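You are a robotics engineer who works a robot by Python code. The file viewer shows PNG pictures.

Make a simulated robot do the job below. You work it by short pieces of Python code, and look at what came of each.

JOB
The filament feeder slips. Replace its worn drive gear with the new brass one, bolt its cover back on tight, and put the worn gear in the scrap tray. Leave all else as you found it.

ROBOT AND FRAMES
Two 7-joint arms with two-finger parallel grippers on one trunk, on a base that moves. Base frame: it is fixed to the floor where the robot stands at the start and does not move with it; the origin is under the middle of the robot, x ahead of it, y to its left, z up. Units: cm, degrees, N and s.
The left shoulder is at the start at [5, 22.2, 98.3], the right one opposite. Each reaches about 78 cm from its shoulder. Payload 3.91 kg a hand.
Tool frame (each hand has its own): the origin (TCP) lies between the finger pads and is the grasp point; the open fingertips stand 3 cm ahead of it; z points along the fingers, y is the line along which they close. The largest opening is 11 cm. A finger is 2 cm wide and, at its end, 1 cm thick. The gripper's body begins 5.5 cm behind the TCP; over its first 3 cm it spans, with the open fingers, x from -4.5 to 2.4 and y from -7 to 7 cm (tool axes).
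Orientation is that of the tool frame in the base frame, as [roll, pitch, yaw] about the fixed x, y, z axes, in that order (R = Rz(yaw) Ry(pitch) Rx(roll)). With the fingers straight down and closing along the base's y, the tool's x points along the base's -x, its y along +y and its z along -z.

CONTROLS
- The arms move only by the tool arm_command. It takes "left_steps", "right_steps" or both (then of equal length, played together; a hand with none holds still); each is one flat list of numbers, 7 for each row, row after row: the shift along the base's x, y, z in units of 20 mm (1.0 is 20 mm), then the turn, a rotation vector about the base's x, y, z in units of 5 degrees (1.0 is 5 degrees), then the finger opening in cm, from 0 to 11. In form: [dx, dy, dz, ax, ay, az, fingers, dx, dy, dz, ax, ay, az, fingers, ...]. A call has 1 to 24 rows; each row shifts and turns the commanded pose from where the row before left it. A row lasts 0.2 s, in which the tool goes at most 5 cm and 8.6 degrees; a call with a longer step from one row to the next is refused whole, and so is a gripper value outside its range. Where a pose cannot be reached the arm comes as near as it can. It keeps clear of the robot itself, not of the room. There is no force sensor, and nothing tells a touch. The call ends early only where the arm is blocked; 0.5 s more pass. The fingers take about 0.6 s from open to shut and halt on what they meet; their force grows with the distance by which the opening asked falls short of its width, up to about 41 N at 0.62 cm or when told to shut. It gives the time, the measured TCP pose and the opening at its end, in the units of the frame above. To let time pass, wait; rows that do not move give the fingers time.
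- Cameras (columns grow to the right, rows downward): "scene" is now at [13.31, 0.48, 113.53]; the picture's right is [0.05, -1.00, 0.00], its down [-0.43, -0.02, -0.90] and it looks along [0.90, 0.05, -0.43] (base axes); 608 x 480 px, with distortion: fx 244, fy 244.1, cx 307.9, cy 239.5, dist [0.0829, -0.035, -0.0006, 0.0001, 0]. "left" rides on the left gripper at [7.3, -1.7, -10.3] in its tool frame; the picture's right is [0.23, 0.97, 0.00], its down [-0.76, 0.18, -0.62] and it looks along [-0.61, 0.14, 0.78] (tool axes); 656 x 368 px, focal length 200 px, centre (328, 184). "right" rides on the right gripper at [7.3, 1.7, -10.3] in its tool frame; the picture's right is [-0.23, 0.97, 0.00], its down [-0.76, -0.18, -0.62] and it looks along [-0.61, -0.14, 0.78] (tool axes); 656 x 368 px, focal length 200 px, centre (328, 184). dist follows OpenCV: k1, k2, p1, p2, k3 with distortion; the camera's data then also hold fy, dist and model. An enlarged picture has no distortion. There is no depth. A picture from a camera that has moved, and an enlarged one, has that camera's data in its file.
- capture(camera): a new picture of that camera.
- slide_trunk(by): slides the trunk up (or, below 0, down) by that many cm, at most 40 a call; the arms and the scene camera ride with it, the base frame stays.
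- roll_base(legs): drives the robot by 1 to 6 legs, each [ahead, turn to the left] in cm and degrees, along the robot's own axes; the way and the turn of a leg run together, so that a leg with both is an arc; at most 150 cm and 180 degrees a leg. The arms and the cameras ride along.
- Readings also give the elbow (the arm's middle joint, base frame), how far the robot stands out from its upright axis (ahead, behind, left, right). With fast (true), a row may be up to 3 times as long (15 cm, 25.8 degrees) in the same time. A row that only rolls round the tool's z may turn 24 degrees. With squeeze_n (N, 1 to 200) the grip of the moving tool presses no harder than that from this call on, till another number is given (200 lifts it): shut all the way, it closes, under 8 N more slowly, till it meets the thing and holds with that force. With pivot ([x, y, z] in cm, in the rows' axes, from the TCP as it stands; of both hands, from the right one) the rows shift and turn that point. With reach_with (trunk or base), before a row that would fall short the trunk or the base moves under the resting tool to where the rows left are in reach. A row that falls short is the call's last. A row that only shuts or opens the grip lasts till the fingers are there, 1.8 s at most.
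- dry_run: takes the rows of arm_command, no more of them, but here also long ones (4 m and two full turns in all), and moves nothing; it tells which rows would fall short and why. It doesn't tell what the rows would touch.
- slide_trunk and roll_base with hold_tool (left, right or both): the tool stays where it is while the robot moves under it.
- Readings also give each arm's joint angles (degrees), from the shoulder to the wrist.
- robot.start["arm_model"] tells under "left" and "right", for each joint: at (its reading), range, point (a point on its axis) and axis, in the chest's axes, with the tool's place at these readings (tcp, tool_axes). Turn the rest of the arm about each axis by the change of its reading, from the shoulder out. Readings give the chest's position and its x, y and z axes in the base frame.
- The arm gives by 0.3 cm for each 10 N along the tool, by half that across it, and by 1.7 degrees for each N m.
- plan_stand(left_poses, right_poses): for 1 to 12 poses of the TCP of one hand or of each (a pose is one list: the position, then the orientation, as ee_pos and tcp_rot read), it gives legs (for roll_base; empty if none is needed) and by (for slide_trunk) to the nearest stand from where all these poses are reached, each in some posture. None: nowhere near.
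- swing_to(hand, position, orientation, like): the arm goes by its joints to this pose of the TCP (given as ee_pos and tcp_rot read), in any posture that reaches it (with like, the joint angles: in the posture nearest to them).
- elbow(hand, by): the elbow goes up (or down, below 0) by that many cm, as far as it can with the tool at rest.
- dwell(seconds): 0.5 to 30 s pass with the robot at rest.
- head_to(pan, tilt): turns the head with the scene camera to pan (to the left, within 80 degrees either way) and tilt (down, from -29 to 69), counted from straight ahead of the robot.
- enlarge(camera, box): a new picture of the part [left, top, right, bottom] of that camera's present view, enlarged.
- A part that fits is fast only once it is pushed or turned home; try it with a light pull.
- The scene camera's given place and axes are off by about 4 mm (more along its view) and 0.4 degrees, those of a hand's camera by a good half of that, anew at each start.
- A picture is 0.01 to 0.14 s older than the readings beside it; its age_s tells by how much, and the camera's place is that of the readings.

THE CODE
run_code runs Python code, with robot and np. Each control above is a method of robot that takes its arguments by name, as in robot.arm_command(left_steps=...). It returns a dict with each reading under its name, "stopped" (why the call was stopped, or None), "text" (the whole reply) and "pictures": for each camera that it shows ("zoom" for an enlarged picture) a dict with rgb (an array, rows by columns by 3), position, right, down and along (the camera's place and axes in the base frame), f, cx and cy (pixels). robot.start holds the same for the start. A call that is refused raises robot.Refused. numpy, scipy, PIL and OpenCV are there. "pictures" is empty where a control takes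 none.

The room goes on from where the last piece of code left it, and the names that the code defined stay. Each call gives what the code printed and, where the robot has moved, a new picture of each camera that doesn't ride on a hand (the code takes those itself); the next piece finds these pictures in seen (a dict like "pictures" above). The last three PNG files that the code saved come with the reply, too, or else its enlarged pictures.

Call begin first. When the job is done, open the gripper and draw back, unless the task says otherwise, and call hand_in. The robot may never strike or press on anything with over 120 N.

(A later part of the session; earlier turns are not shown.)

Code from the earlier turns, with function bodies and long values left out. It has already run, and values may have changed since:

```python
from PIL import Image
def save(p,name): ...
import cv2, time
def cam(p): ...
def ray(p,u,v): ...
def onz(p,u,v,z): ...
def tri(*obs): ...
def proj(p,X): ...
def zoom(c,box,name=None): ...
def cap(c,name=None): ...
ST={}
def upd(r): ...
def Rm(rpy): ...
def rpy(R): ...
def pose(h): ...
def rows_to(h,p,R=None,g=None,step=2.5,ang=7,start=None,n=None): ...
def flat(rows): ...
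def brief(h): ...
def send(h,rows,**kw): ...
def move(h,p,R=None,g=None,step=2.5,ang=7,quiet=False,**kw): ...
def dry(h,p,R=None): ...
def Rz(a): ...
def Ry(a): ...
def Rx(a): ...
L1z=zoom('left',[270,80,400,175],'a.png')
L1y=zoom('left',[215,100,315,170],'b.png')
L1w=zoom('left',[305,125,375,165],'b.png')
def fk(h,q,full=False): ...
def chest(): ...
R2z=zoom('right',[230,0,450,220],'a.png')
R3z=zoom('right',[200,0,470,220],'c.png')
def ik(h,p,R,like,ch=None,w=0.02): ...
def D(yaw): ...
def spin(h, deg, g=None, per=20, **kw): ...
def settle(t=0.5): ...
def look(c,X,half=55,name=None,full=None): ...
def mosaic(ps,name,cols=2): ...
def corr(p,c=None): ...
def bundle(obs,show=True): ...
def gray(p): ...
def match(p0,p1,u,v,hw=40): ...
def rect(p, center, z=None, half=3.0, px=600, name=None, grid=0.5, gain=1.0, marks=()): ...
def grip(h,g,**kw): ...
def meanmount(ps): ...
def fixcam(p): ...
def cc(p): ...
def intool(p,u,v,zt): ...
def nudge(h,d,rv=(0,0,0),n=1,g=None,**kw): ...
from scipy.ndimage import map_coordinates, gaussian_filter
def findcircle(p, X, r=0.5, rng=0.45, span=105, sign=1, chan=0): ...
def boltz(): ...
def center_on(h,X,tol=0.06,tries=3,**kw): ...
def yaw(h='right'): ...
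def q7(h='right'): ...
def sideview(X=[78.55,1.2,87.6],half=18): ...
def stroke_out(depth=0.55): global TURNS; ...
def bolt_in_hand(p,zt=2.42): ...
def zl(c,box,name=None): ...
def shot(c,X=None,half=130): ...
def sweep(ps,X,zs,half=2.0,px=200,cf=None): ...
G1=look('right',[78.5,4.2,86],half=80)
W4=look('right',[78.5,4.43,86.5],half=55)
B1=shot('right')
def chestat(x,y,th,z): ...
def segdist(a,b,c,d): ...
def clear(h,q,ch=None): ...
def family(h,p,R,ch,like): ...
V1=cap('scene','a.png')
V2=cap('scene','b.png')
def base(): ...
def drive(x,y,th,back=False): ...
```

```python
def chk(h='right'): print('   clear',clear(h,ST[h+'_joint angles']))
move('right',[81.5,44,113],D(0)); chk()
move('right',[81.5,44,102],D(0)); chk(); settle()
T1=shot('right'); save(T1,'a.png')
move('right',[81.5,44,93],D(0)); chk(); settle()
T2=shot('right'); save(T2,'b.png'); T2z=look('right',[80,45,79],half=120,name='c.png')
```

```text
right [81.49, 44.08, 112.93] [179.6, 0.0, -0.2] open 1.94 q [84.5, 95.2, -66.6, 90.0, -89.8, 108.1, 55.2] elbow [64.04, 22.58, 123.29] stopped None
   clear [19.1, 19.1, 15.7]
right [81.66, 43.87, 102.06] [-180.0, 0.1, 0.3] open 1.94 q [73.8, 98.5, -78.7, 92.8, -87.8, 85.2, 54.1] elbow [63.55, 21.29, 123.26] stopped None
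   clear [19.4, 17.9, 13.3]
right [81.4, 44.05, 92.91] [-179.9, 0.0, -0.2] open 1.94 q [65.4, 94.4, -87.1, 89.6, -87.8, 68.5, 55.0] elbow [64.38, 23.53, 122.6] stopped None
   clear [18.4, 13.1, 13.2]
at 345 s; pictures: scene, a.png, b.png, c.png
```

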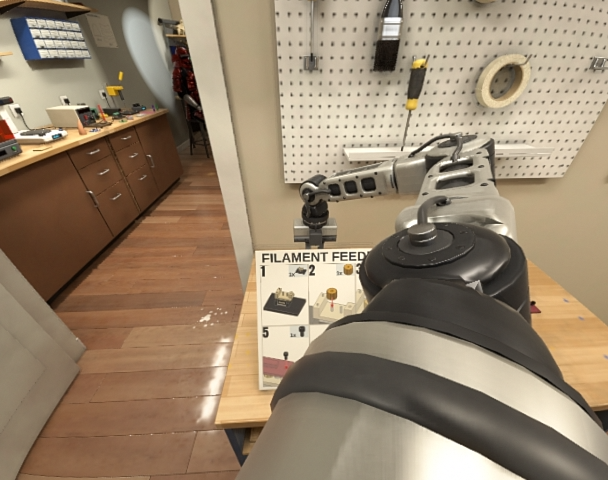

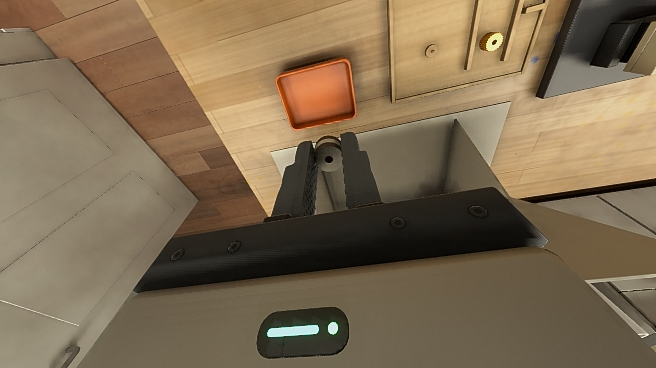

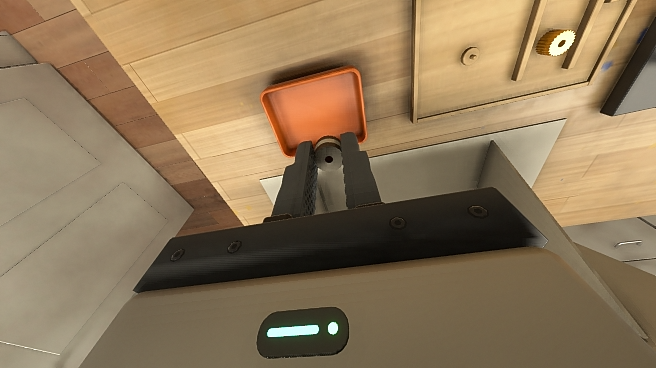

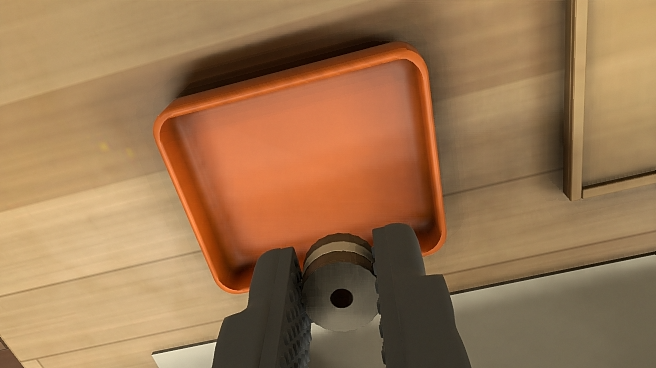

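```python
def wall(p,x,y0,y1,z0,z1,s=80):
    j,i=np.mgrid[0:int((z1-z0)*s),0:int((y1-y0)*s)]
    X=np.stack([np.full(i.shape,x,float),y1-i/s,z1-j/s],-1)-p['position']
    w=X@p['along']; U=p['cx']+p['f']*(X@p['right'])/w; V=p['cy']+p['f']*(X@p['down'])/w
    return cv2.remap(p['rgb'],U.astype(np.float32),V.astype(np.float32),cv2.INTER_CUBIC)
print(onz(L1y,270,278,78.8),onz(L1z,15,286,78.8))
Image.fromarray(np.vstack([wall(L1y,76.1,41,50,77,81),wall(L1w,76.4,23,32,77,81)])).save('a.png')
rect(fixcam(T2z),[80,45.5,79.8],half=7,px=560,grid=1,name='b.png',marks=[T2z['tool'][0]])
print(tri((cc(T1),277,76),(cc(T2),262,94),(cc(B1),44,146)))
```

```text
[75.922 45.217 78.8  ] [75.678 45.108 78.8  ]
(array([84.61 , 50.624, 80.641]), [0.24, 0.076, 0.167])
at 345 s; pictures: a.png, b.png
```

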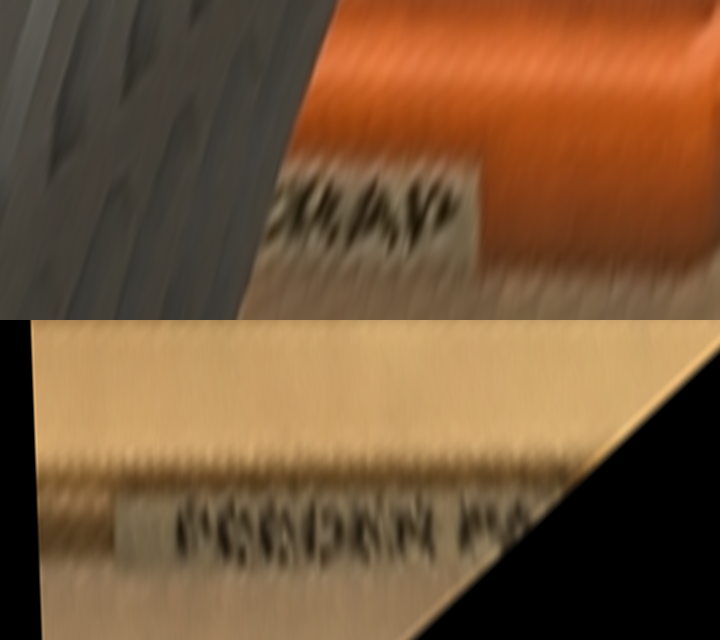

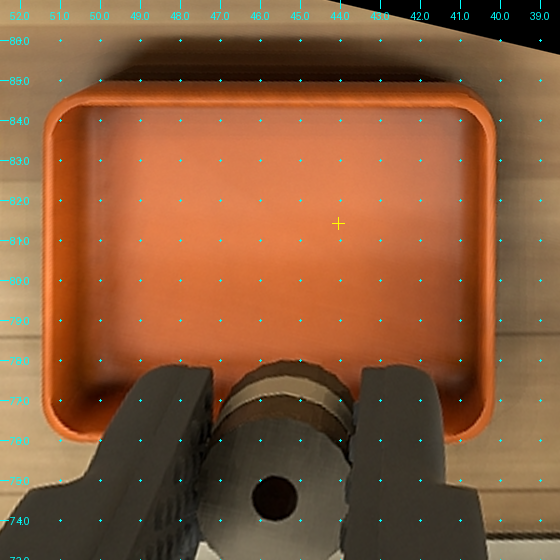

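```python
move('right',[81.5,45,87],D(0),step=1.5); chk()
move('right',[81.5,45,84],D(0),step=1.0); chk()
cap('scene','a.png'); zoom('scene',[270,140,450,280],'b.png')
settle(); T3=look('right',[81.5,45,79.5],half=90,name='c.png')
```

```text
right [81.45, 44.94, 87.1] [-179.9, 0.0, -0.2] open 1.94 q [59.9, 88.1, -91.0, 83.9, -87.3, 59.0, 55.2] elbow [65.6, 25.7, 120.62] stopped None
   clear [16.4, 10.0, 13.2]
right [81.52, 45.13, 84.04] [180.0, 0.1, 0.3] open 1.94 q [56.8, 84.5, -92.6, 79.7, -86.2, 54.5, 53.7] elbow [65.95, 27.37, 119.79] stopped None
   clear [15.1, 8.5, 13.5]
at 348 s; pictures: scene, a.png, b.png, c.png
```

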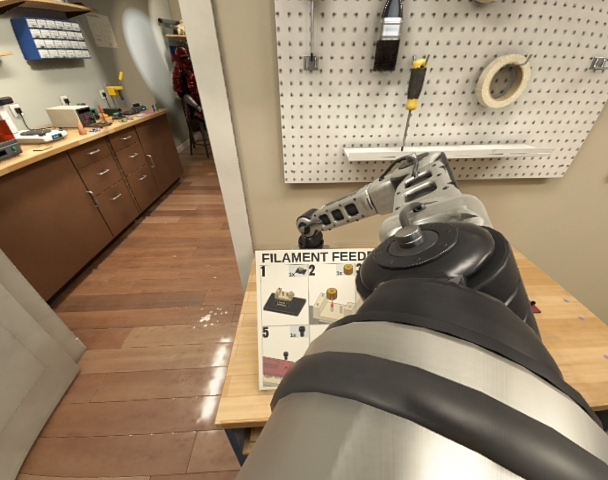

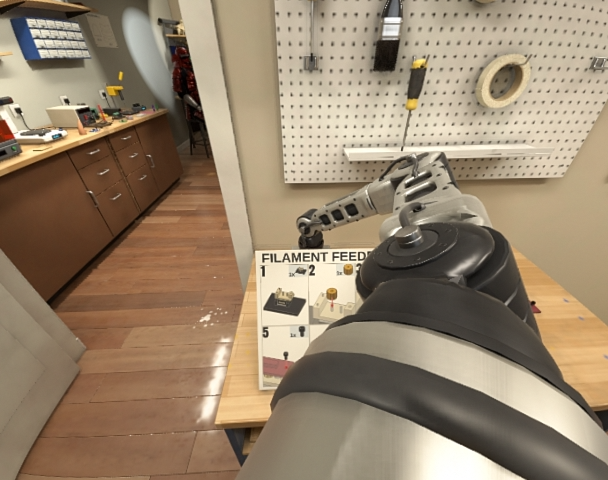

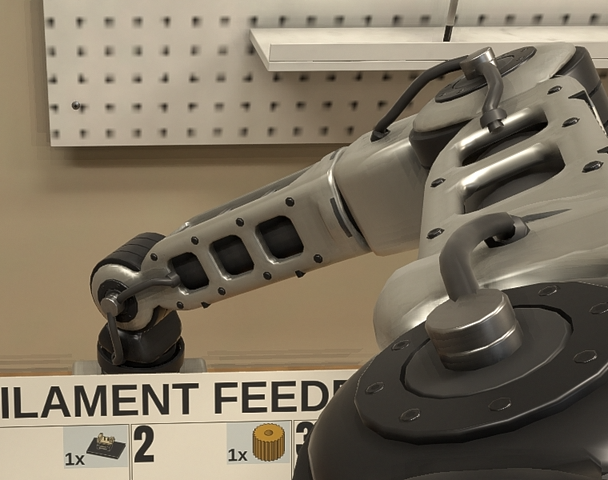

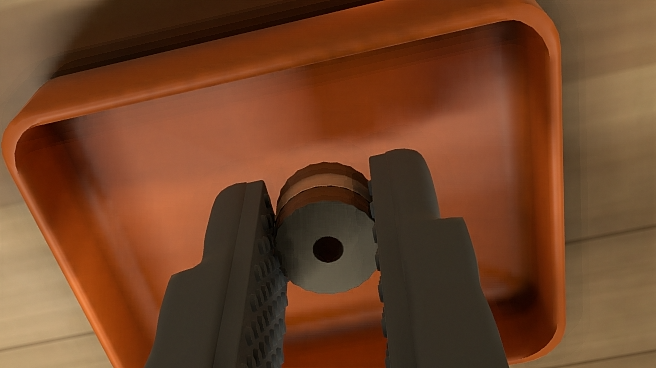

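```python
move('right',[81.5,45,82.2],D(0),step=0.6); chk()
nudge('right',[0,0,81.72-pose('right')[0][2]],n=2); settle(); brief('right'); chk()
t1=look('right',[81.5,45,79.5],half=70)
grip('right',3.4); settle(); t2=look('right',[81.5,45,79.5],half=70)
nudge('right',[0,0,4],n=4); move('right',[82,44,95],D(0)); chk(); settle()
t3=look('right',[81,45,79.5],half=110)
mosaic([t1,t2,t3],'a.png')
```

```text
right [81.45, 45.16, 82.03] [180.0, 0.1, 0.3] open 1.94 q [54.9, 82.4, -93.4, 77.2, -85.3, 51.8, 53.0] elbow [66.17, 27.88, 118.67] stopped None
   clear [14.3, 7.7, 13.8]
right [81.44, 44.99, 81.68] [180.0, 0.1, 0.3] open 1.94 q [54.5, 82.1, -93.5, 76.9, -85.2, 51.3, 52.9] elbow [66.36, 28.1, 118.9] stopped None
   clear [14.2, 7.6, 13.8]
right opening 3.45
right [82.51, 44.14, 94.93] [-179.9, 0.0, 0.3] open 3.45 q [63.3, 94.8, -81.4, 88.3, -87.2, 71.9, 53.0] elbow [64.19, 23.17, 122.65] stopped None
   clear [18.6, 14.6, 14.2]
at 355 s; pictures: scene, a.png
```

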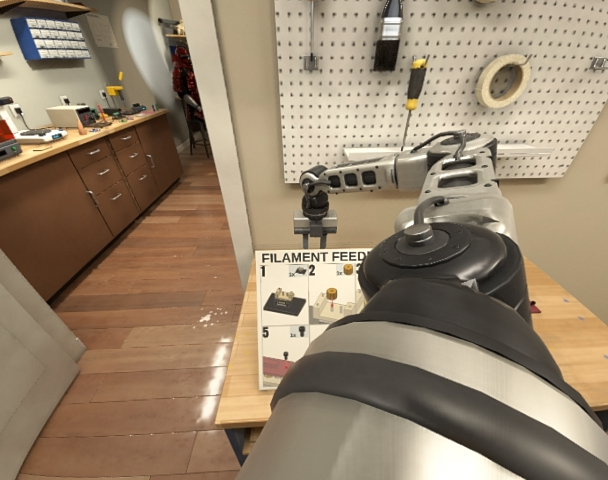

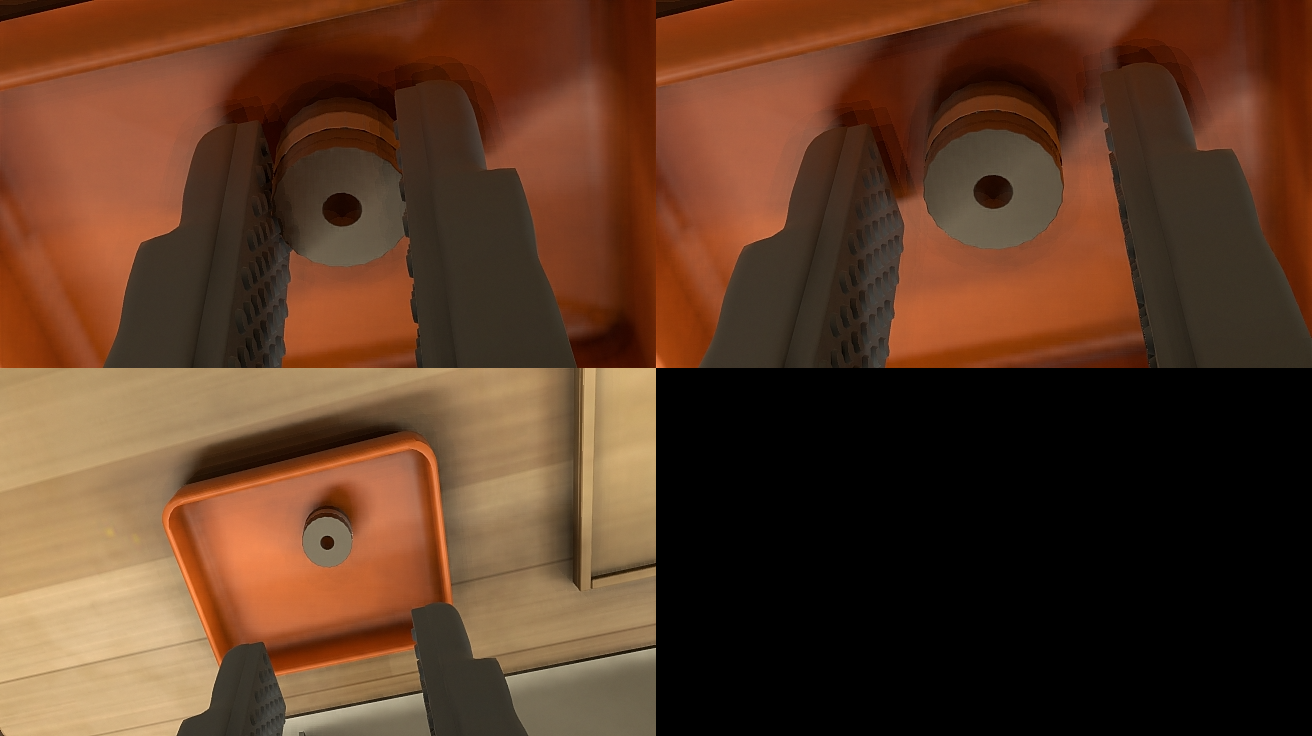

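```python
move('right',[82,22,95],D(0)); chk()
move('right',[82,21.7,90],D(0)); chk(); settle()
N1=look('right',[82,21.7,80],half=70); N1f=shot('right')
spin('right',90); settle(); N2=look('right',[82,21.7,80],half=70); N2k=look('right',[92,19.5,79],half=110); chk()
spin('right',-180); settle(); N3=look('right',[82,21.7,80],half=70); N3k=look('right',[92,19.5,79],half=110); chk(); brief('right')
mosaic([N1,N2,N3,N1f],'a.png'); mosaic([N2k,N3k],'b.png')
```

```text
right [81.67, 21.79, 95.0] [-179.8, 0.0, -0.2] open 3.45 q [65.8, 117.6, -98.7, 81.7, -72.8, 62.2, 19.1] elbow [56.82, 15.27, 126.6] stopped None
   clear [25.2, 14.5, 13.4]
right [82.27, 21.79, 90.01] [179.7, 0.0, 0.4] open 3.45 q [66.6, 111.6, -107.9, 76.8, -69.7, 54.5, 17.0] elbow [58.69, 16.74, 125.23] stopped None
   clear [22.8, 11.6, 13.8]
   clear [22.1, 11.1, 13.7]
   clear [23.5, 11.8, 13.7]
right [82.04, 22.0, 89.95] [179.4, -0.9, -89.9] open 3.45 q [58.0, 110.5, -103.8, 76.9, -65.3, 52.2, 106.2] elbow [59.54, 17.36, 126.16] stopped None
at 363 s; pictures: scene, a.png, b.png
```

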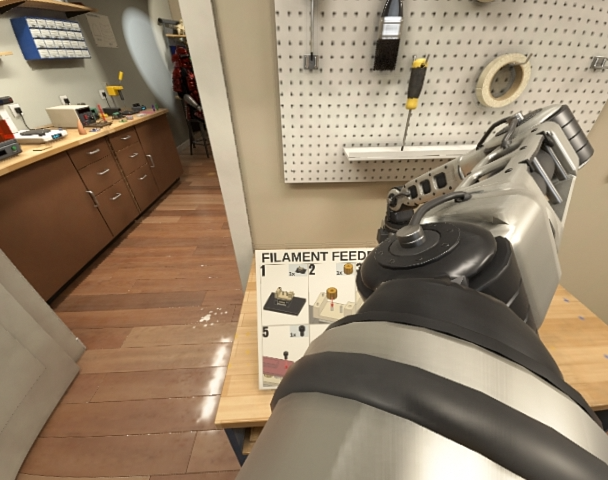

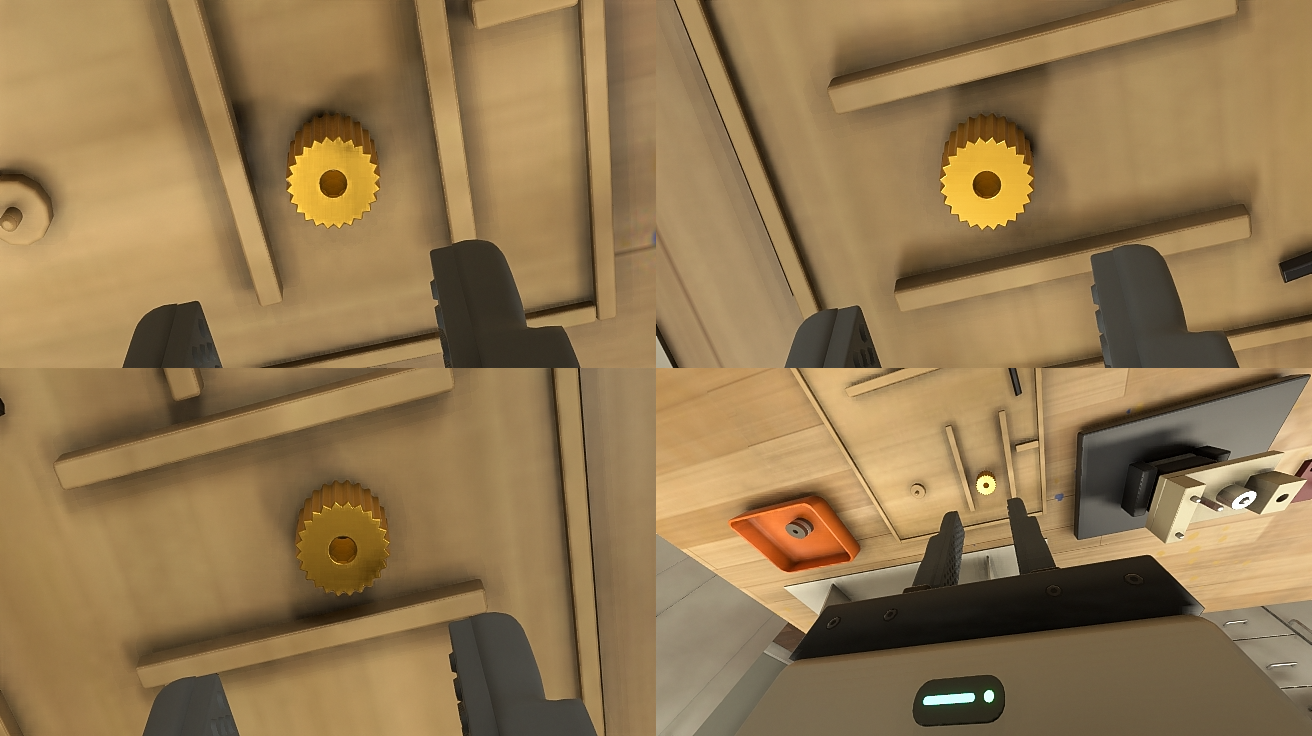

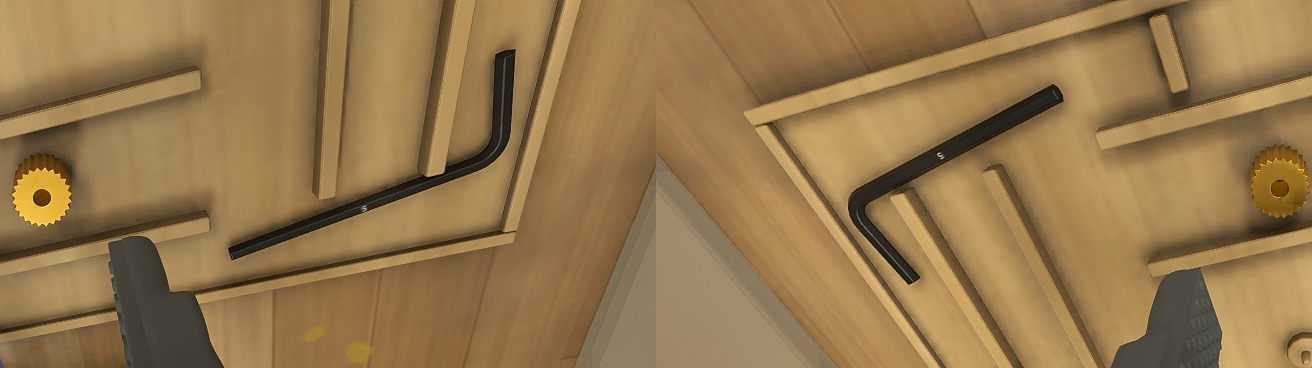

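```python
NG,e=tri((cc(N1),333,183),(cc(N2),986-656,184),(cc(N3),343,550-368)); print(NG,e)
print('key 5',tri((cc(N2k),364,209),(cc(N3k),940-656,156)))
print('key long end',tri((cc(N2k),231,254),(cc(N3k),1057-656,93)))
print('key short end',tri((cc(N2k),505,53),(cc(N3k),913-656,280)))
print('rail end',tri((cc(N2k),324,195),(cc(N3k),992-656,172)))
print('border corner',tri((cc(N2k),514,241),(cc(N3k),748-656,122)))
print('rail3 end',tri((cc(N2),835-656,100),(cc(N3),484,601-368),(cc(N1),270,302)))
spin('right',180); move('right',[NG[0],NG[1],NG[2]+3.8],D(90),step=1.5); chk(); settle()
p=look('right',NG,half=55,name='a.png'); rect(fixcam(p),NG,half=2,px=480,gain=1.0,marks=[p['tool'][0]],name='b.png'); print(findcircle(p,NG,r=0.3,span=180))
```

```text
[82.047 21.684 80.058] [0.102, 0.038, 0.137]
key 5 (array([93.195, 18.351, 79.163]), [0.05, 0.05])
key long end (array([88.533, 17.462, 78.854]), [0.069, 0.069])
key short end (array([97.102, 22.451, 78.827]), [0.029, 0.029])
rail end (array([91.724, 19.232, 79.216]), [0.068, 0.068])
border corner (array([98.643, 15.929, 79.32 ]), [0.038, 0.038])
rail3 end (array([79.17 , 23.89 , 79.208]), [0.066, 0.142, 0.08])
right [82.17, 21.66, 83.73] [-179.9, 0.1, 89.7] open 3.45 q [82.8, 105.4, -130.7, 69.4, -66.7, 47.3, -75.6] elbow [60.46, 18.26, 121.7] stopped None
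   clear [18.8, 7.5, 13.7]
(array([82.117, 21.574, 80.058]), 0.5)
at 367 s; pictures: scene, a.png, b.png
```

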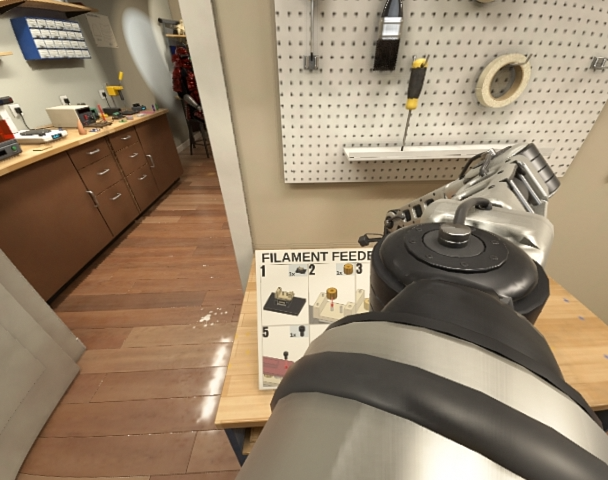

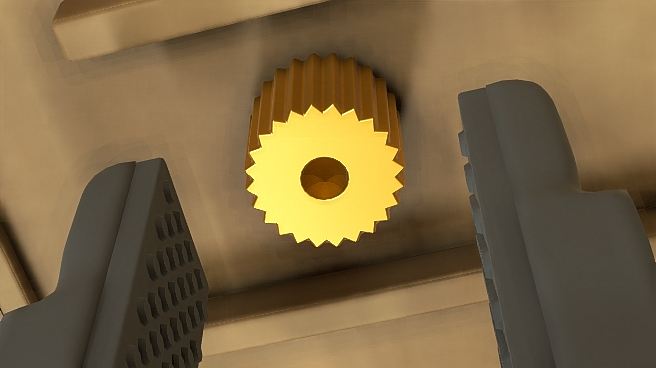

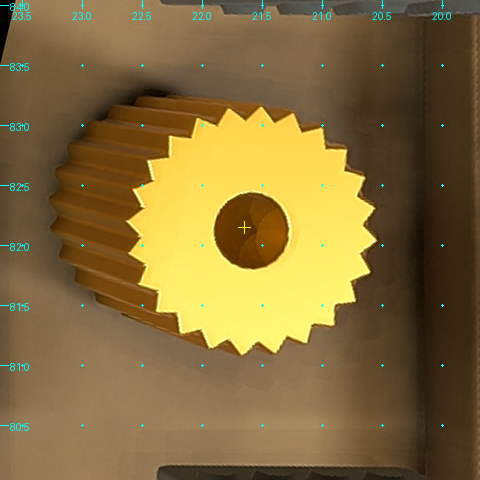

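```python
upd(robot.elbow(hand='right',by=2)); brief('right'); chk()
p,c,d=center_on('right',NG,tol=0.08,r=0.31,span=180)
nudge('right',[0,0,82.0-pose('right')[0][2]],n=4); settle(); brief('right'); chk()
n1=look('right',NG,half=55)
grip('right',0,squeeze_n=25); settle(); brief('right'); NG0=pose('right')
n2=look('right',NG,half=55)
nudge('right',[0,0,3],n=4); settle(); n3=look('right',NG+[0,0,3],half=55); brief('right')
mosaic([n1,n2,n3],'a.png')
```

```text
right [82.02, 21.65, 83.77] [-179.9, 0.0, 89.5] open 3.45 q [69.7, 102.3, -124.9, 68.8, -57.7, 42.9, -78.9] elbow [61.74, 19.58, 123.19] stopped None
   clear [19.9, 8.4, 13.7]
  centre [81.937 21.624 80.058] 0.5 off [-0.03 -0.08]
  centre [82.167 21.614 80.058] 0.5 off [0.08 0.05]
  centre [81.947 21.454 80.058] 0.5 off [-0.1  -0.08]
right [82.14, 21.58, 81.97] [-179.8, 0.1, 89.5] open 3.45 q [69.7, 97.2, -132.4, 64.7, -47.8, 38.6, -84.3] elbow [63.18, 21.35, 122.64] stopped None
   clear [18.8, 7.8, 14.2]
right opening 1.96
right [82.14, 21.57, 81.97] [-179.8, 0.1, 89.5] open 1.95 q [69.7, 97.2, -132.4, 64.7, -47.8, 38.6, -84.3] elbow [63.18, 21.35, 122.64] stopped None
right [82.19, 21.55, 84.82] [-179.8, 0.1, 89.5] open 1.95 q [67.2, 104.2, -120.3, 70.4, -59.8, 44.7, -77.9] elbow [61.42, 19.16, 123.76] stopped None
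at 376 s; pictures: scene, a.png
```

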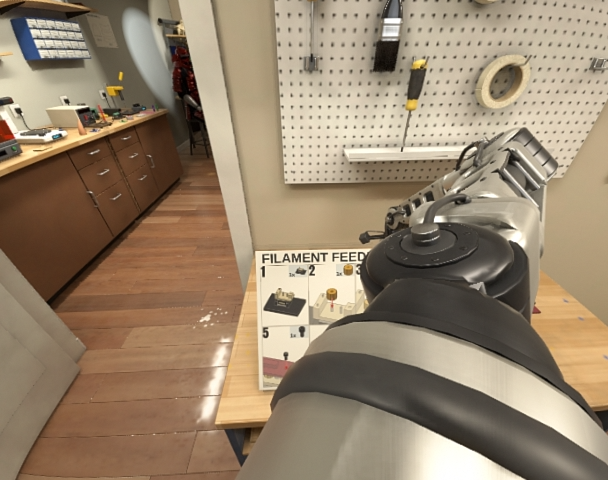

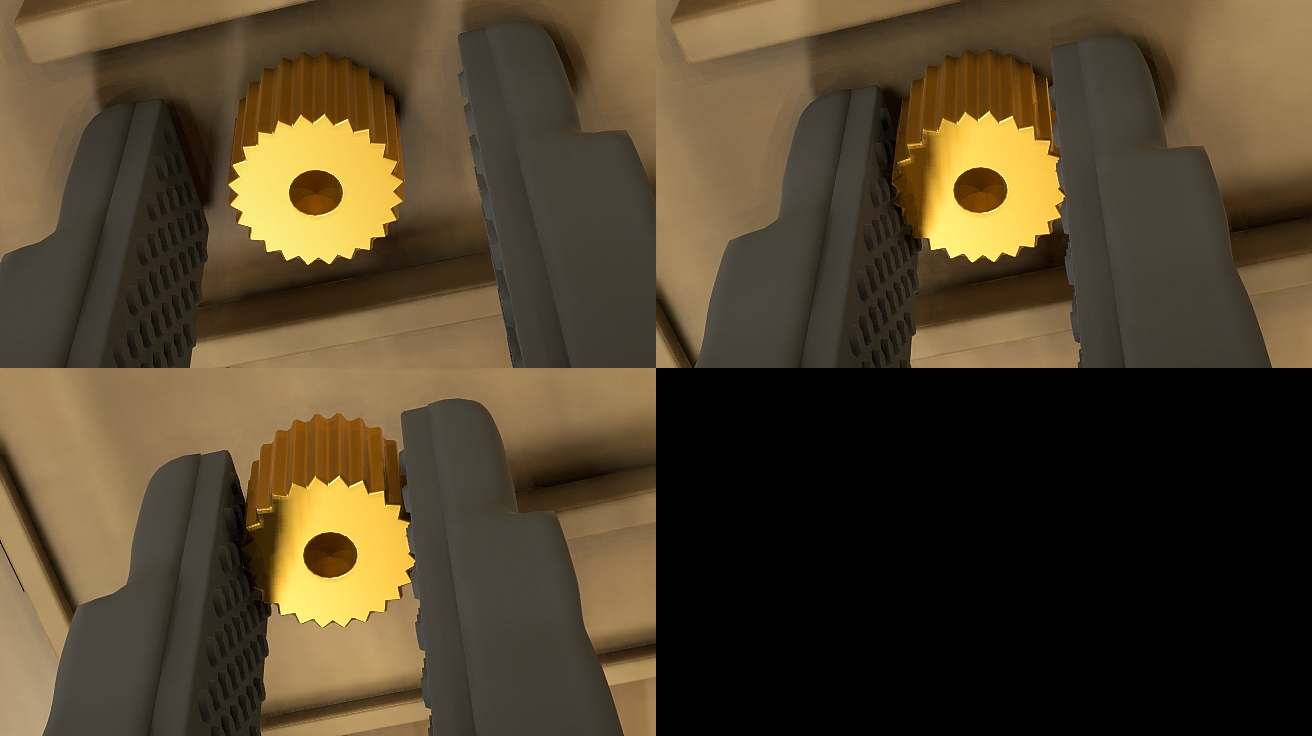

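```python
move('right',[82,24,100],D(90)); chk()
move('right',[81,34,115],D(70)); chk()
move('right',[73.5,54,115],D(60)); chk()
drive(17.0,16.1,27,back=True); brief('right'); chk()
upd(robot.head_to(pan=-36,tilt=40));
```

```text
right [81.69, 24.08, 100.01] [-179.9, 0.3, 90.0] open 1.95 q [60.4, 120.0, -86.9, 85.9, -73.1, 68.8, -67.1] elbow [56.0, 15.19, 129.18] stopped None
   clear [27.2, 18.2, 13.5]
right [81.28, 33.79, 115.19] [179.9, 0.1, 70.1] open 1.95 q [52.2, 117.3, -49.9, 90.0, -73.9, 95.3, -30.7] elbow [57.8, 16.89, 130.75] stopped None
   clear [28.3, 27.4, 16.6]
right [73.43, 54.36, 115.16] [-179.9, -0.1, 60.4] open 1.95 q [67.0, 81.0, -41.6, 102.0, -88.0, 115.7, 19.7] elbow [67.01, 29.35, 121.58] stopped None
   clear [16.8, 16.8, 11.7]
base [17.72 14.9  90.9 ] None
base [17.31 14.75 26.1 ] None [17.39, 14.88, 122.5]
right [69.5, -9.17, 115.13] [-180.0, -0.2, 26.1] open 1.95 q [66.6, 81.2, -41.4, 102.0, -88.1, 115.5, 19.9] elbow [49.86, -26.43, 121.44] stopped None
   clear [44.0, 38.3, 26.6]
at 391 s; pictures: scene
```

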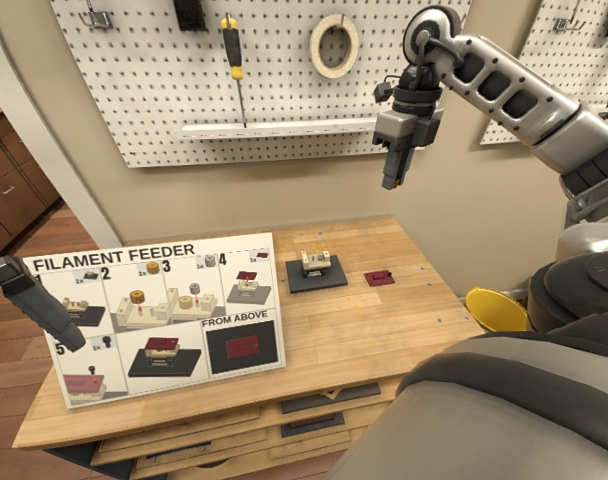

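```python
upd(robot.slide_trunk(by=-7))
move('right',[78,2,99],D(91.7)); move('right',[78.5,4.43,92.6],D(91.7),step=1.5); settle()
def tipat(p,X,rad=0.35):
    im=rect(fixcam(p),X,half=rad,px=int(rad*200),grid=0).astype(np.float32).min(-1)
    im=gaussian_filter(im,4); w=np.clip(im-(0.5*im.max()+0.5*np.median(im)),0,None); j,i=np.mgrid[0:im.shape[0],0:im.shape[1]]
    return np.array([X[0]+rad-(w*j).sum()/w.sum()/100,X[1]+rad-(w*i).sum()/w.sum()/100,X[2]])
def bore(p,zt=1.91):
    P,R=p['tool']; c,s=findcircle(p,P+R[:,2]*zt,r=0.31,span=180); return R.T@(c-P)
SH=np.array([78.51,4.43,86.27]); PINF=np.array([80.08,7.07,86.9]); PINN=np.array([76.81,6.97,86.9])
p=look('right',[78.5,5,87.5],half=75,name='a.png'); brief('right')
print('bore in tool',bore(p),bore(n3)); tips=[tipat(p,X) for X in(SH,PINF,PINN)]; print(tips)
for q in(W4,G1): print([tipat(q,X)-tipat(q,SH) for X in(PINF,PINN)])
mosaic([rect(fixcam(p),X,half=0.8,px=320,marks=[t]) for X,t in zip((SH,PINF,PINN),tips)],'b.png',cols=3)
```

```text
right [77.99, 2.02, 98.93] [179.9, 0.3, 91.4] open 1.95 q [69.9, 56.6, -55.1, 82.4, -103.8, 106.2, -44.8] elbow [57.72, -16.68, 110.2] stopped None
right [78.45, 4.44, 92.3] [180.0, -0.2, 91.9] open 1.95 q [64.0, 53.1, -57.6, 79.9, -107.0, 97.6, -44.4] elbow [57.66, -15.07, 108.35] stopped None
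right [78.44, 4.44, 92.34] [180.0, -0.2, 91.9] open 1.95 q [64.0, 53.2, -57.6, 80.0, -107.0, 97.6, -44.4] elbow [57.66, -15.07, 108.35] stopped None
bore in tool [-0.039 -0.041  1.91 ] [-0.05 -0.03  1.91]
[array([78.495,  4.478, 86.27 ]), array([80.107,  7.153, 86.9  ]), array([76.858,  7.057, 86.9  ])]
[array([1.363, 2.331, 0.63 ]), array([-1.654,  2.536,  0.63 ])]
[array([1.584, 2.623, 0.63 ]), array([-1.653,  2.555,  0.63 ])]
at 397 s; pictures: scene, a.png, b.png
```

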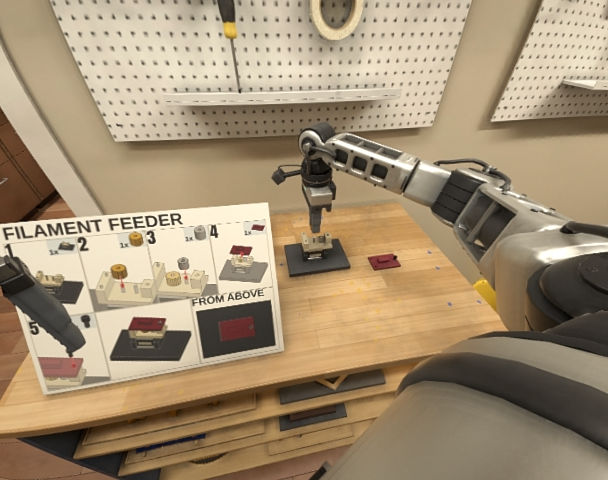

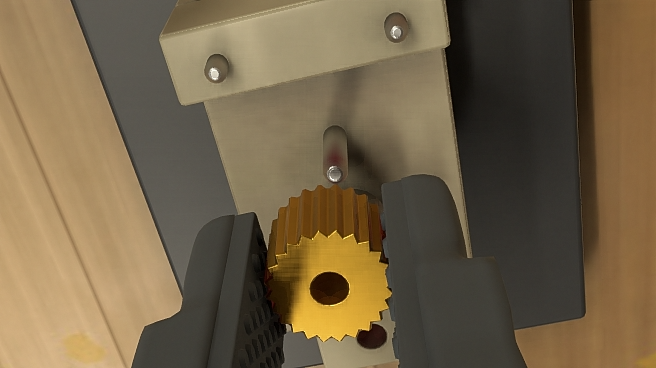

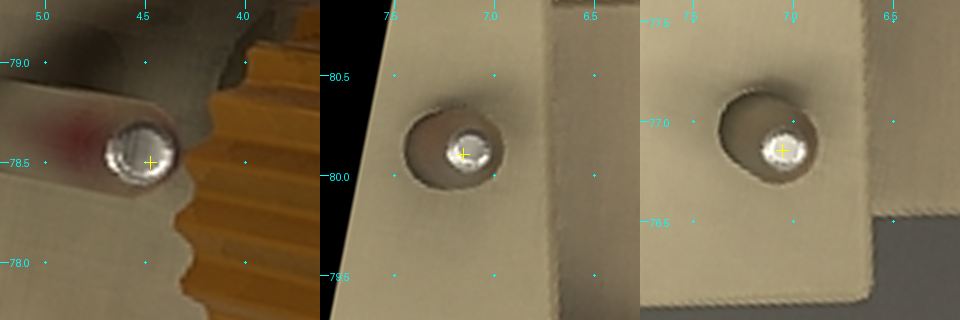

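```python
def gear_off(zt=3.5):
    settle(); p=look('right',[78.5,5.5,87],half=75); P,R=p['tool']
    sh=(tipat(p,PINF)+tipat(p,PINN))/2+[0.05,-2.59,0]
    g=P+R@np.array([-0.045,-0.035,zt]); d=sh-g; d[2]=0; print('gear bottom',g,'off',d); return p,d
nudge('right',[0.1,0.1,-2.1],n=5)
for i in range(3):
    p,d=gear_off()
    if np.linalg.norm(d)<0.08: break
    nudge('right',d*0.8)
brief('right'); ps=[p]
assert np.linalg.norm(d)<0.13
nudge('right',[0,0,-0.8],n=5); p,d=gear_off(); ps.append(p); brief('right'); print(bore(p))
mosaic(ps,'a.png'); save(sideview([78.5,4,86],25),'b.png')
```

```text
gear bottom [78.506  4.566 86.73 ] off [ 0.05  -0.025  0.   ]
right [78.54, 4.6, 90.23] [180.0, -0.2, 91.9] open 1.95 q [62.2, 52.5, -58.3, 78.9, -107.9, 95.0, -44.8] elbow [57.52, -15.23, 107.44] stopped None
gear bottom [78.456  4.426 86.12 ] off [ 0.032 -0.042  0.   ]
right [78.49, 4.46, 89.62] [180.0, -0.2, 91.9] open 1.95 q [61.6, 52.4, -58.5, 78.6, -108.2, 94.2, -45.0] elbow [57.6, -15.02, 107.04] stopped None
[-0.039 -0.041  1.91 ]
at 401 s; pictures: scene, a.png, b.png
```

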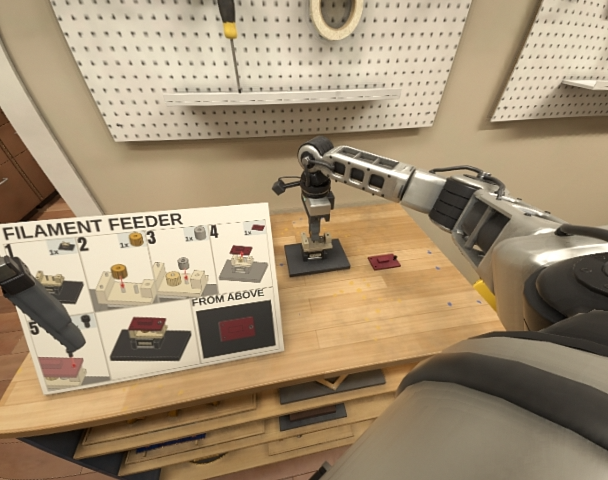

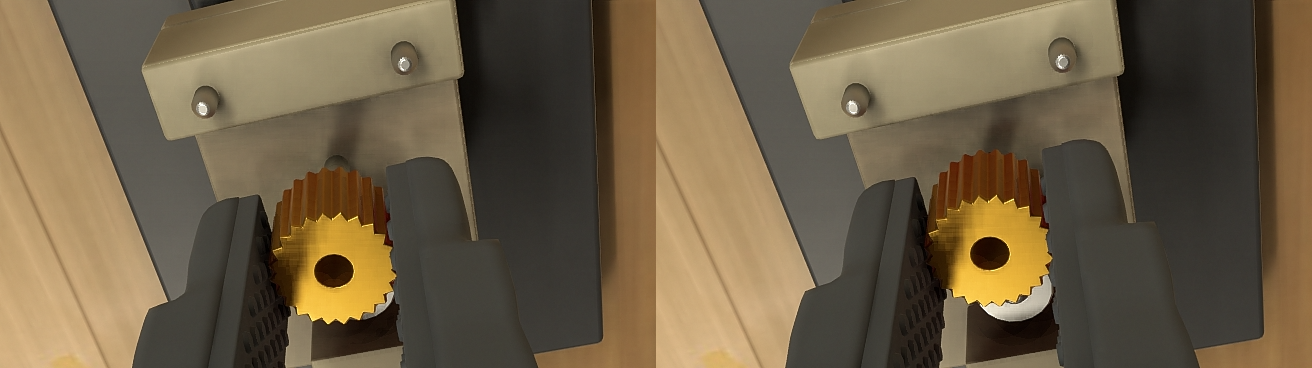

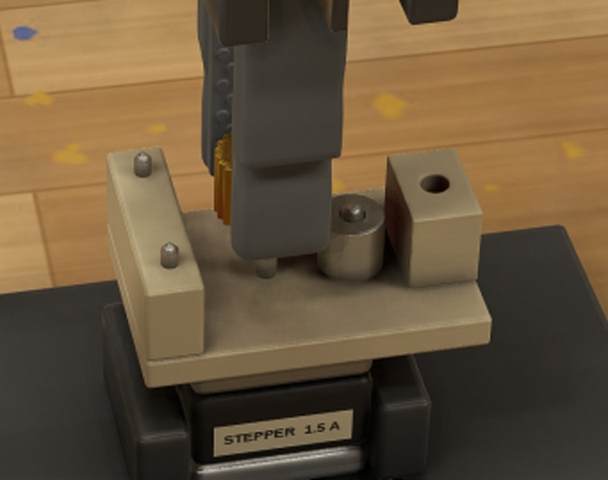

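```python
ps=[]
for dz in(-0.7,-0.6,-0.5):
    nudge('right',[0,0,dz],n=4); p,d=gear_off(); ps.append(p); print(bore(p)); brief('right')
mosaic(ps,'a.png'); save(sideview([78.5,4,86],25),'b.png')
```

```text
gear bottom [78.56   4.523 85.95 ] off [ 0.008 -0.135  0.   ]
[-0.068 -0.062  1.909]
right [78.57, 4.55, 89.45] [179.6, -0.3, 91.9] open 1.95 q [61.4, 52.2, -58.6, 78.3, -108.3, 93.7, -45.0] elbow [57.47, -15.01, 107.01] stopped None
gear bottom [78.575  4.59  84.95 ] off [ 0.037 -0.105  0.   ]
[-0.238 -0.068  1.908]
right [78.61, 4.6, 88.45] [-180.0, -0.6, 92.0] open 1.8 q [60.5, 52.0, -58.8, 77.5, -108.2, 92.6, -45.7] elbow [57.34, -15.47, 106.31] stopped None
gear bottom [78.472  4.455 85.05 ] off [ 0.02  -0.165  0.   ]
[-0.247 -0.088  1.908]
right [78.5, 4.47, 88.55] [179.9, -0.5, 91.9] open 1.8 q [60.4, 52.0, -58.8, 77.6, -108.5, 92.4, -45.6] elbow [57.48, -15.35, 106.4] stopped None
at 406 s; pictures: scene, a.png, b.png
```

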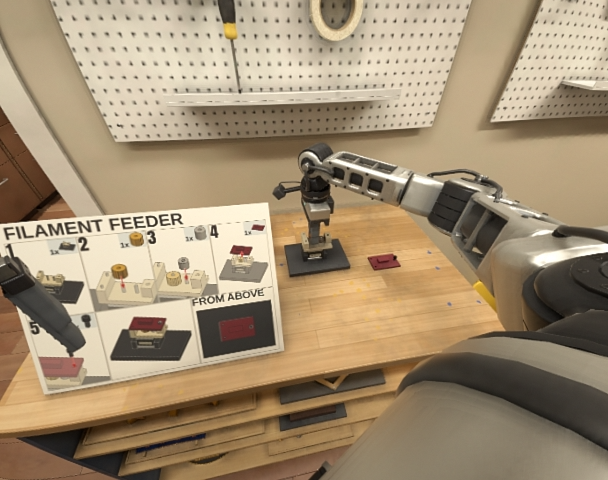

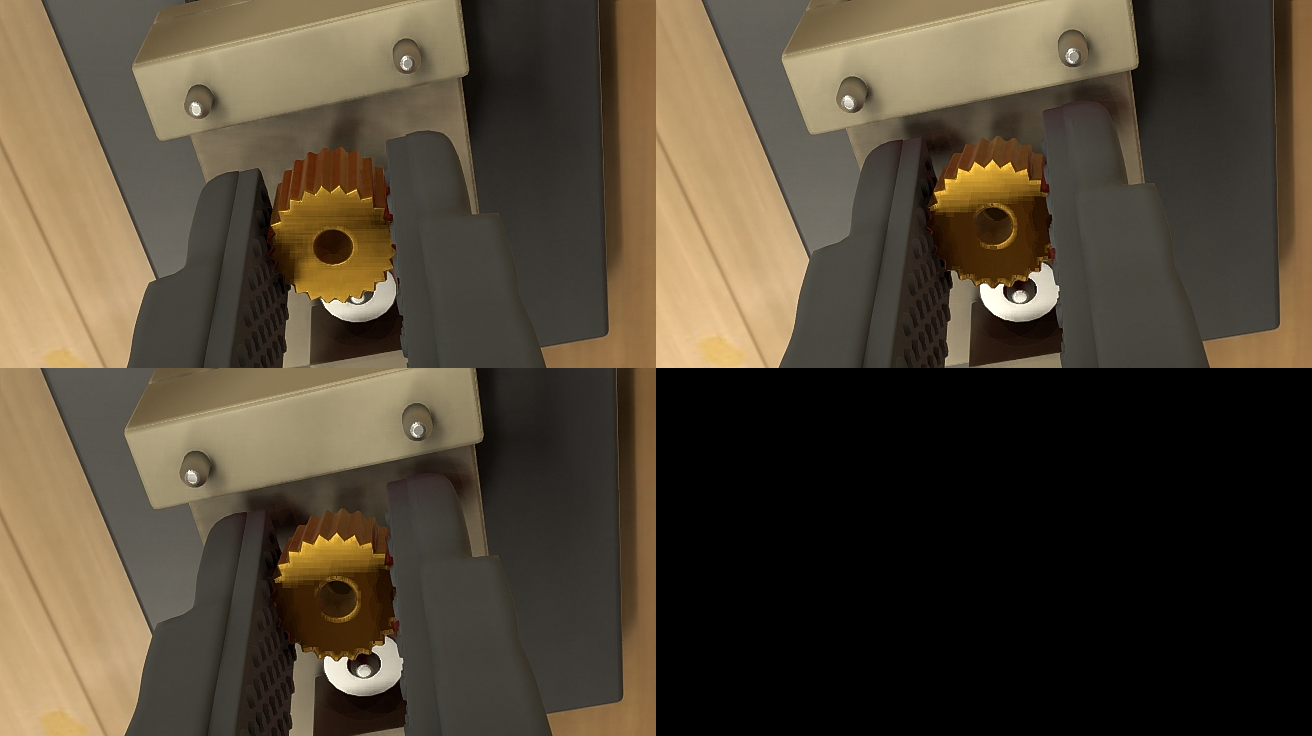

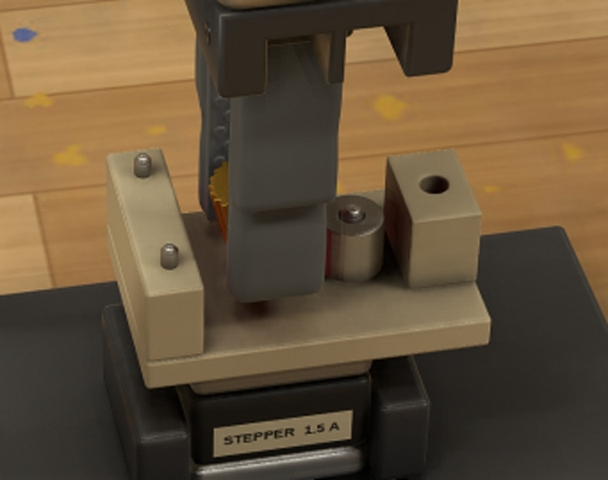

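```python
nudge('right',[0,0,0.65],n=3); settle(); brief('right')
p=look('right',[78.5,4.5,86.5],half=55,name='a.png'); sv=sideview([78.5,4.5,86],12); save(sv,'b.png')
rect(fixcam(p),[78.5,4.5,86.9],half=1.8,px=540,gain=1.6,name='c.png',marks=[[78.5,4.45]]);
```

```text
right [78.51, 4.48, 88.56] [-179.8, -0.5, 92.0] open 1.8 q [60.6, 52.0, -58.9, 77.7, -108.4, 92.8, -45.4] elbow [57.66, -15.27, 106.7] stopped None
at 408 s; pictures: scene, a.png, b.png, c.png
```

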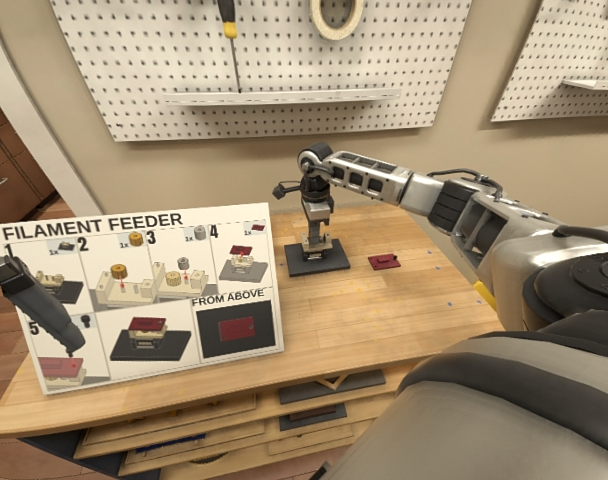

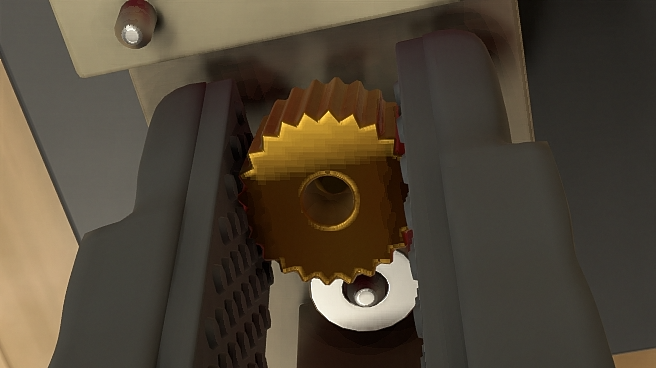

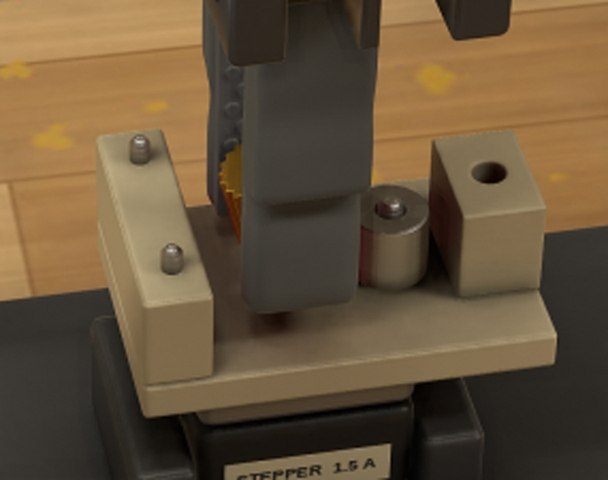

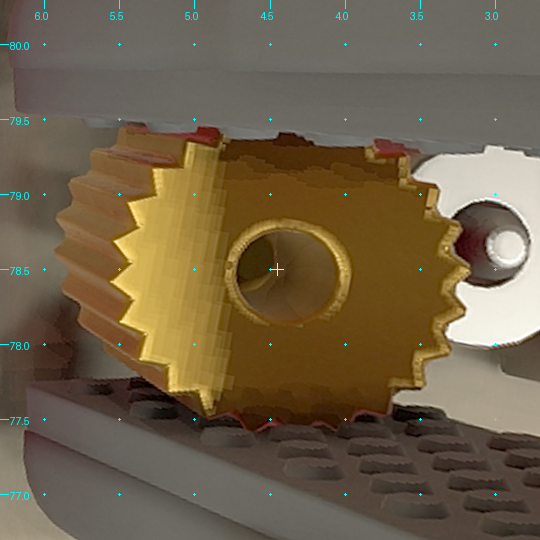

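```python
nudge('right',[0,0,1.5],n=5); nudge('right',[0,0,2.5],n=3); settle(); brief('right')
pz=look('right',[78.5,4.5,87],half=60); s1=sideview([78.5,4.5,87.5],20)
spin('right',-90); settle(); P,R=pose('right'); s2=look('scene',P+[0,0,-2],half=20); pz2=look('right',[78.5,4.0,86],half=60)
mosaic([pz,pz2],'a.png'); mosaic([s1,s2],'b.png')
```

```text
right [78.52, 4.4, 92.38] [-179.9, -0.3, 92.0] open 1.8 q [64.4, 52.7, -57.8, 79.3, -106.9, 97.9, -44.7] elbow [57.82, -15.35, 108.09] stopped None
at 413 s; pictures: scene, a.png, b.png
```

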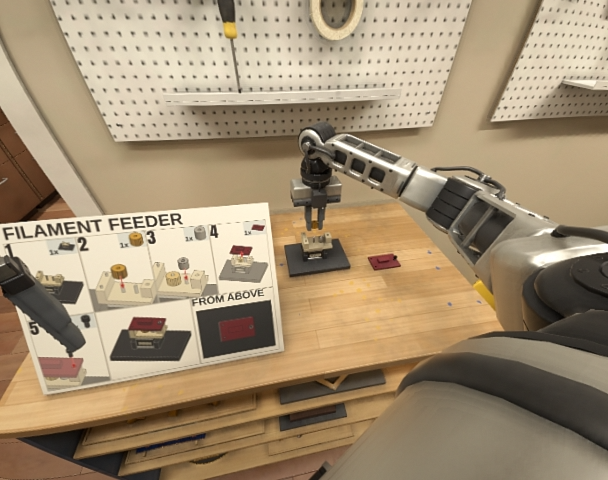

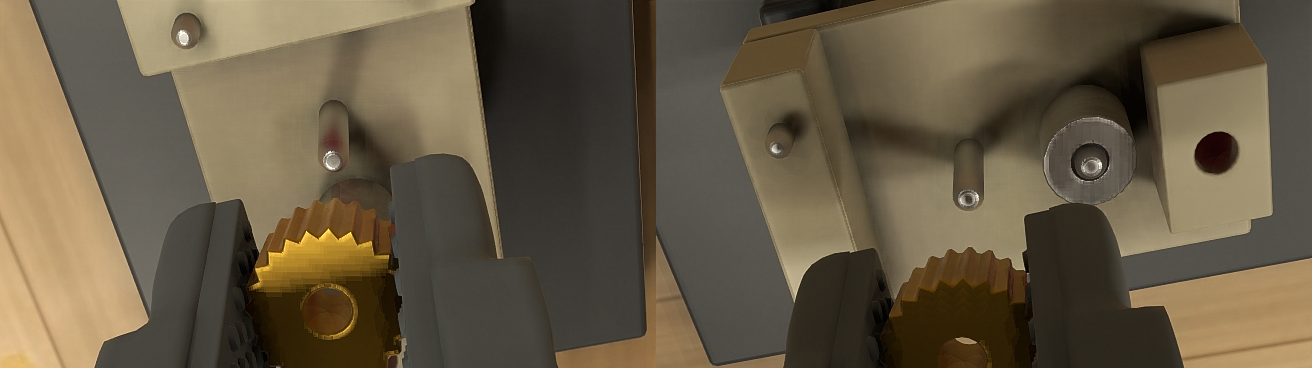

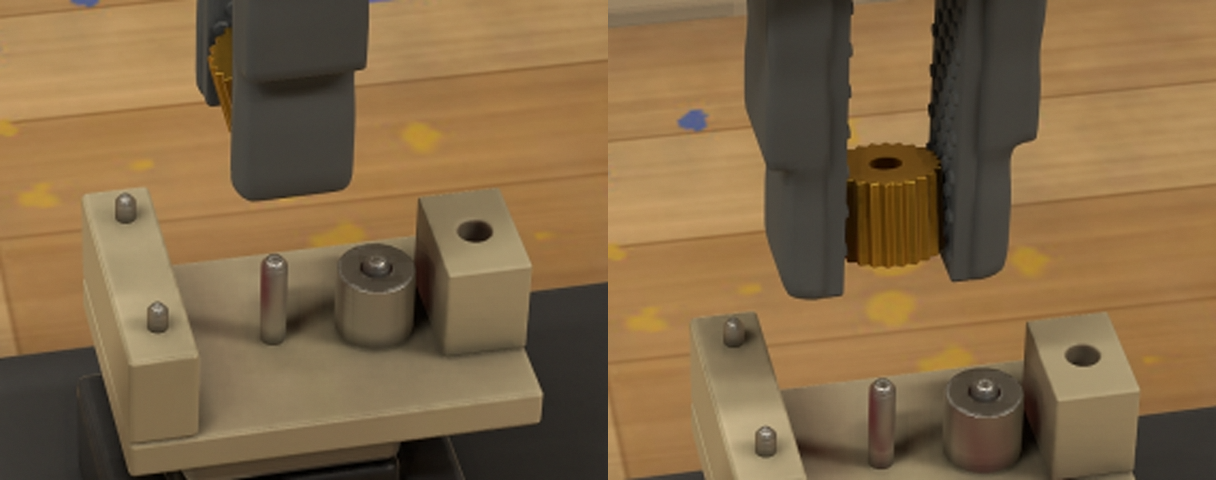

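```python
move('right',[68,-4,93],D(0),step=2); move('right',[67,-5,82.0],D(0),step=1.5); settle()
nudge('right',[0,0,81.08-pose('right')[0][2]],n=3); settle(); brief('right')
s1=look('scene',[67,-5,79],half=20)
grip('right',2.3); settle(); s2=look('scene',[67,-5,79],half=20)
grip('right',3.3); nudge('right',[0,0,2.4],n=3); settle(); s3=look('scene',[67,-5,79],half=20)
p=look('right',[67,-5,79.6],half=55,name='b.png')
mosaic([s1,s2,s3],'a.png',cols=3)
```

```text
right [68.1, -3.83, 93.04] [-179.7, 0.1, -0.3] open 1.8 q [44.4, 79.2, -46.0, 110.7, -97.4, 91.6, 54.8] elbow [49.74, -26.11, 111.62] stopped None
right [67.08, -5.18, 81.88] [179.7, 0.2, -0.3] open 1.8 q [32.5, 77.1, -53.1, 106.2, -106.5, 74.8, 53.9] elbow [49.4, -26.22, 109.22] stopped None
right [66.99, -5.02, 81.2] [179.7, 0.3, -0.3] open 1.8 q [31.9, 76.4, -53.4, 105.6, -107.3, 74.1, 54.0] elbow [49.4, -26.21, 108.76] stopped None
right opening 2.33
right opening 3.33
at 423 s; pictures: scene, b.png, a.png
```

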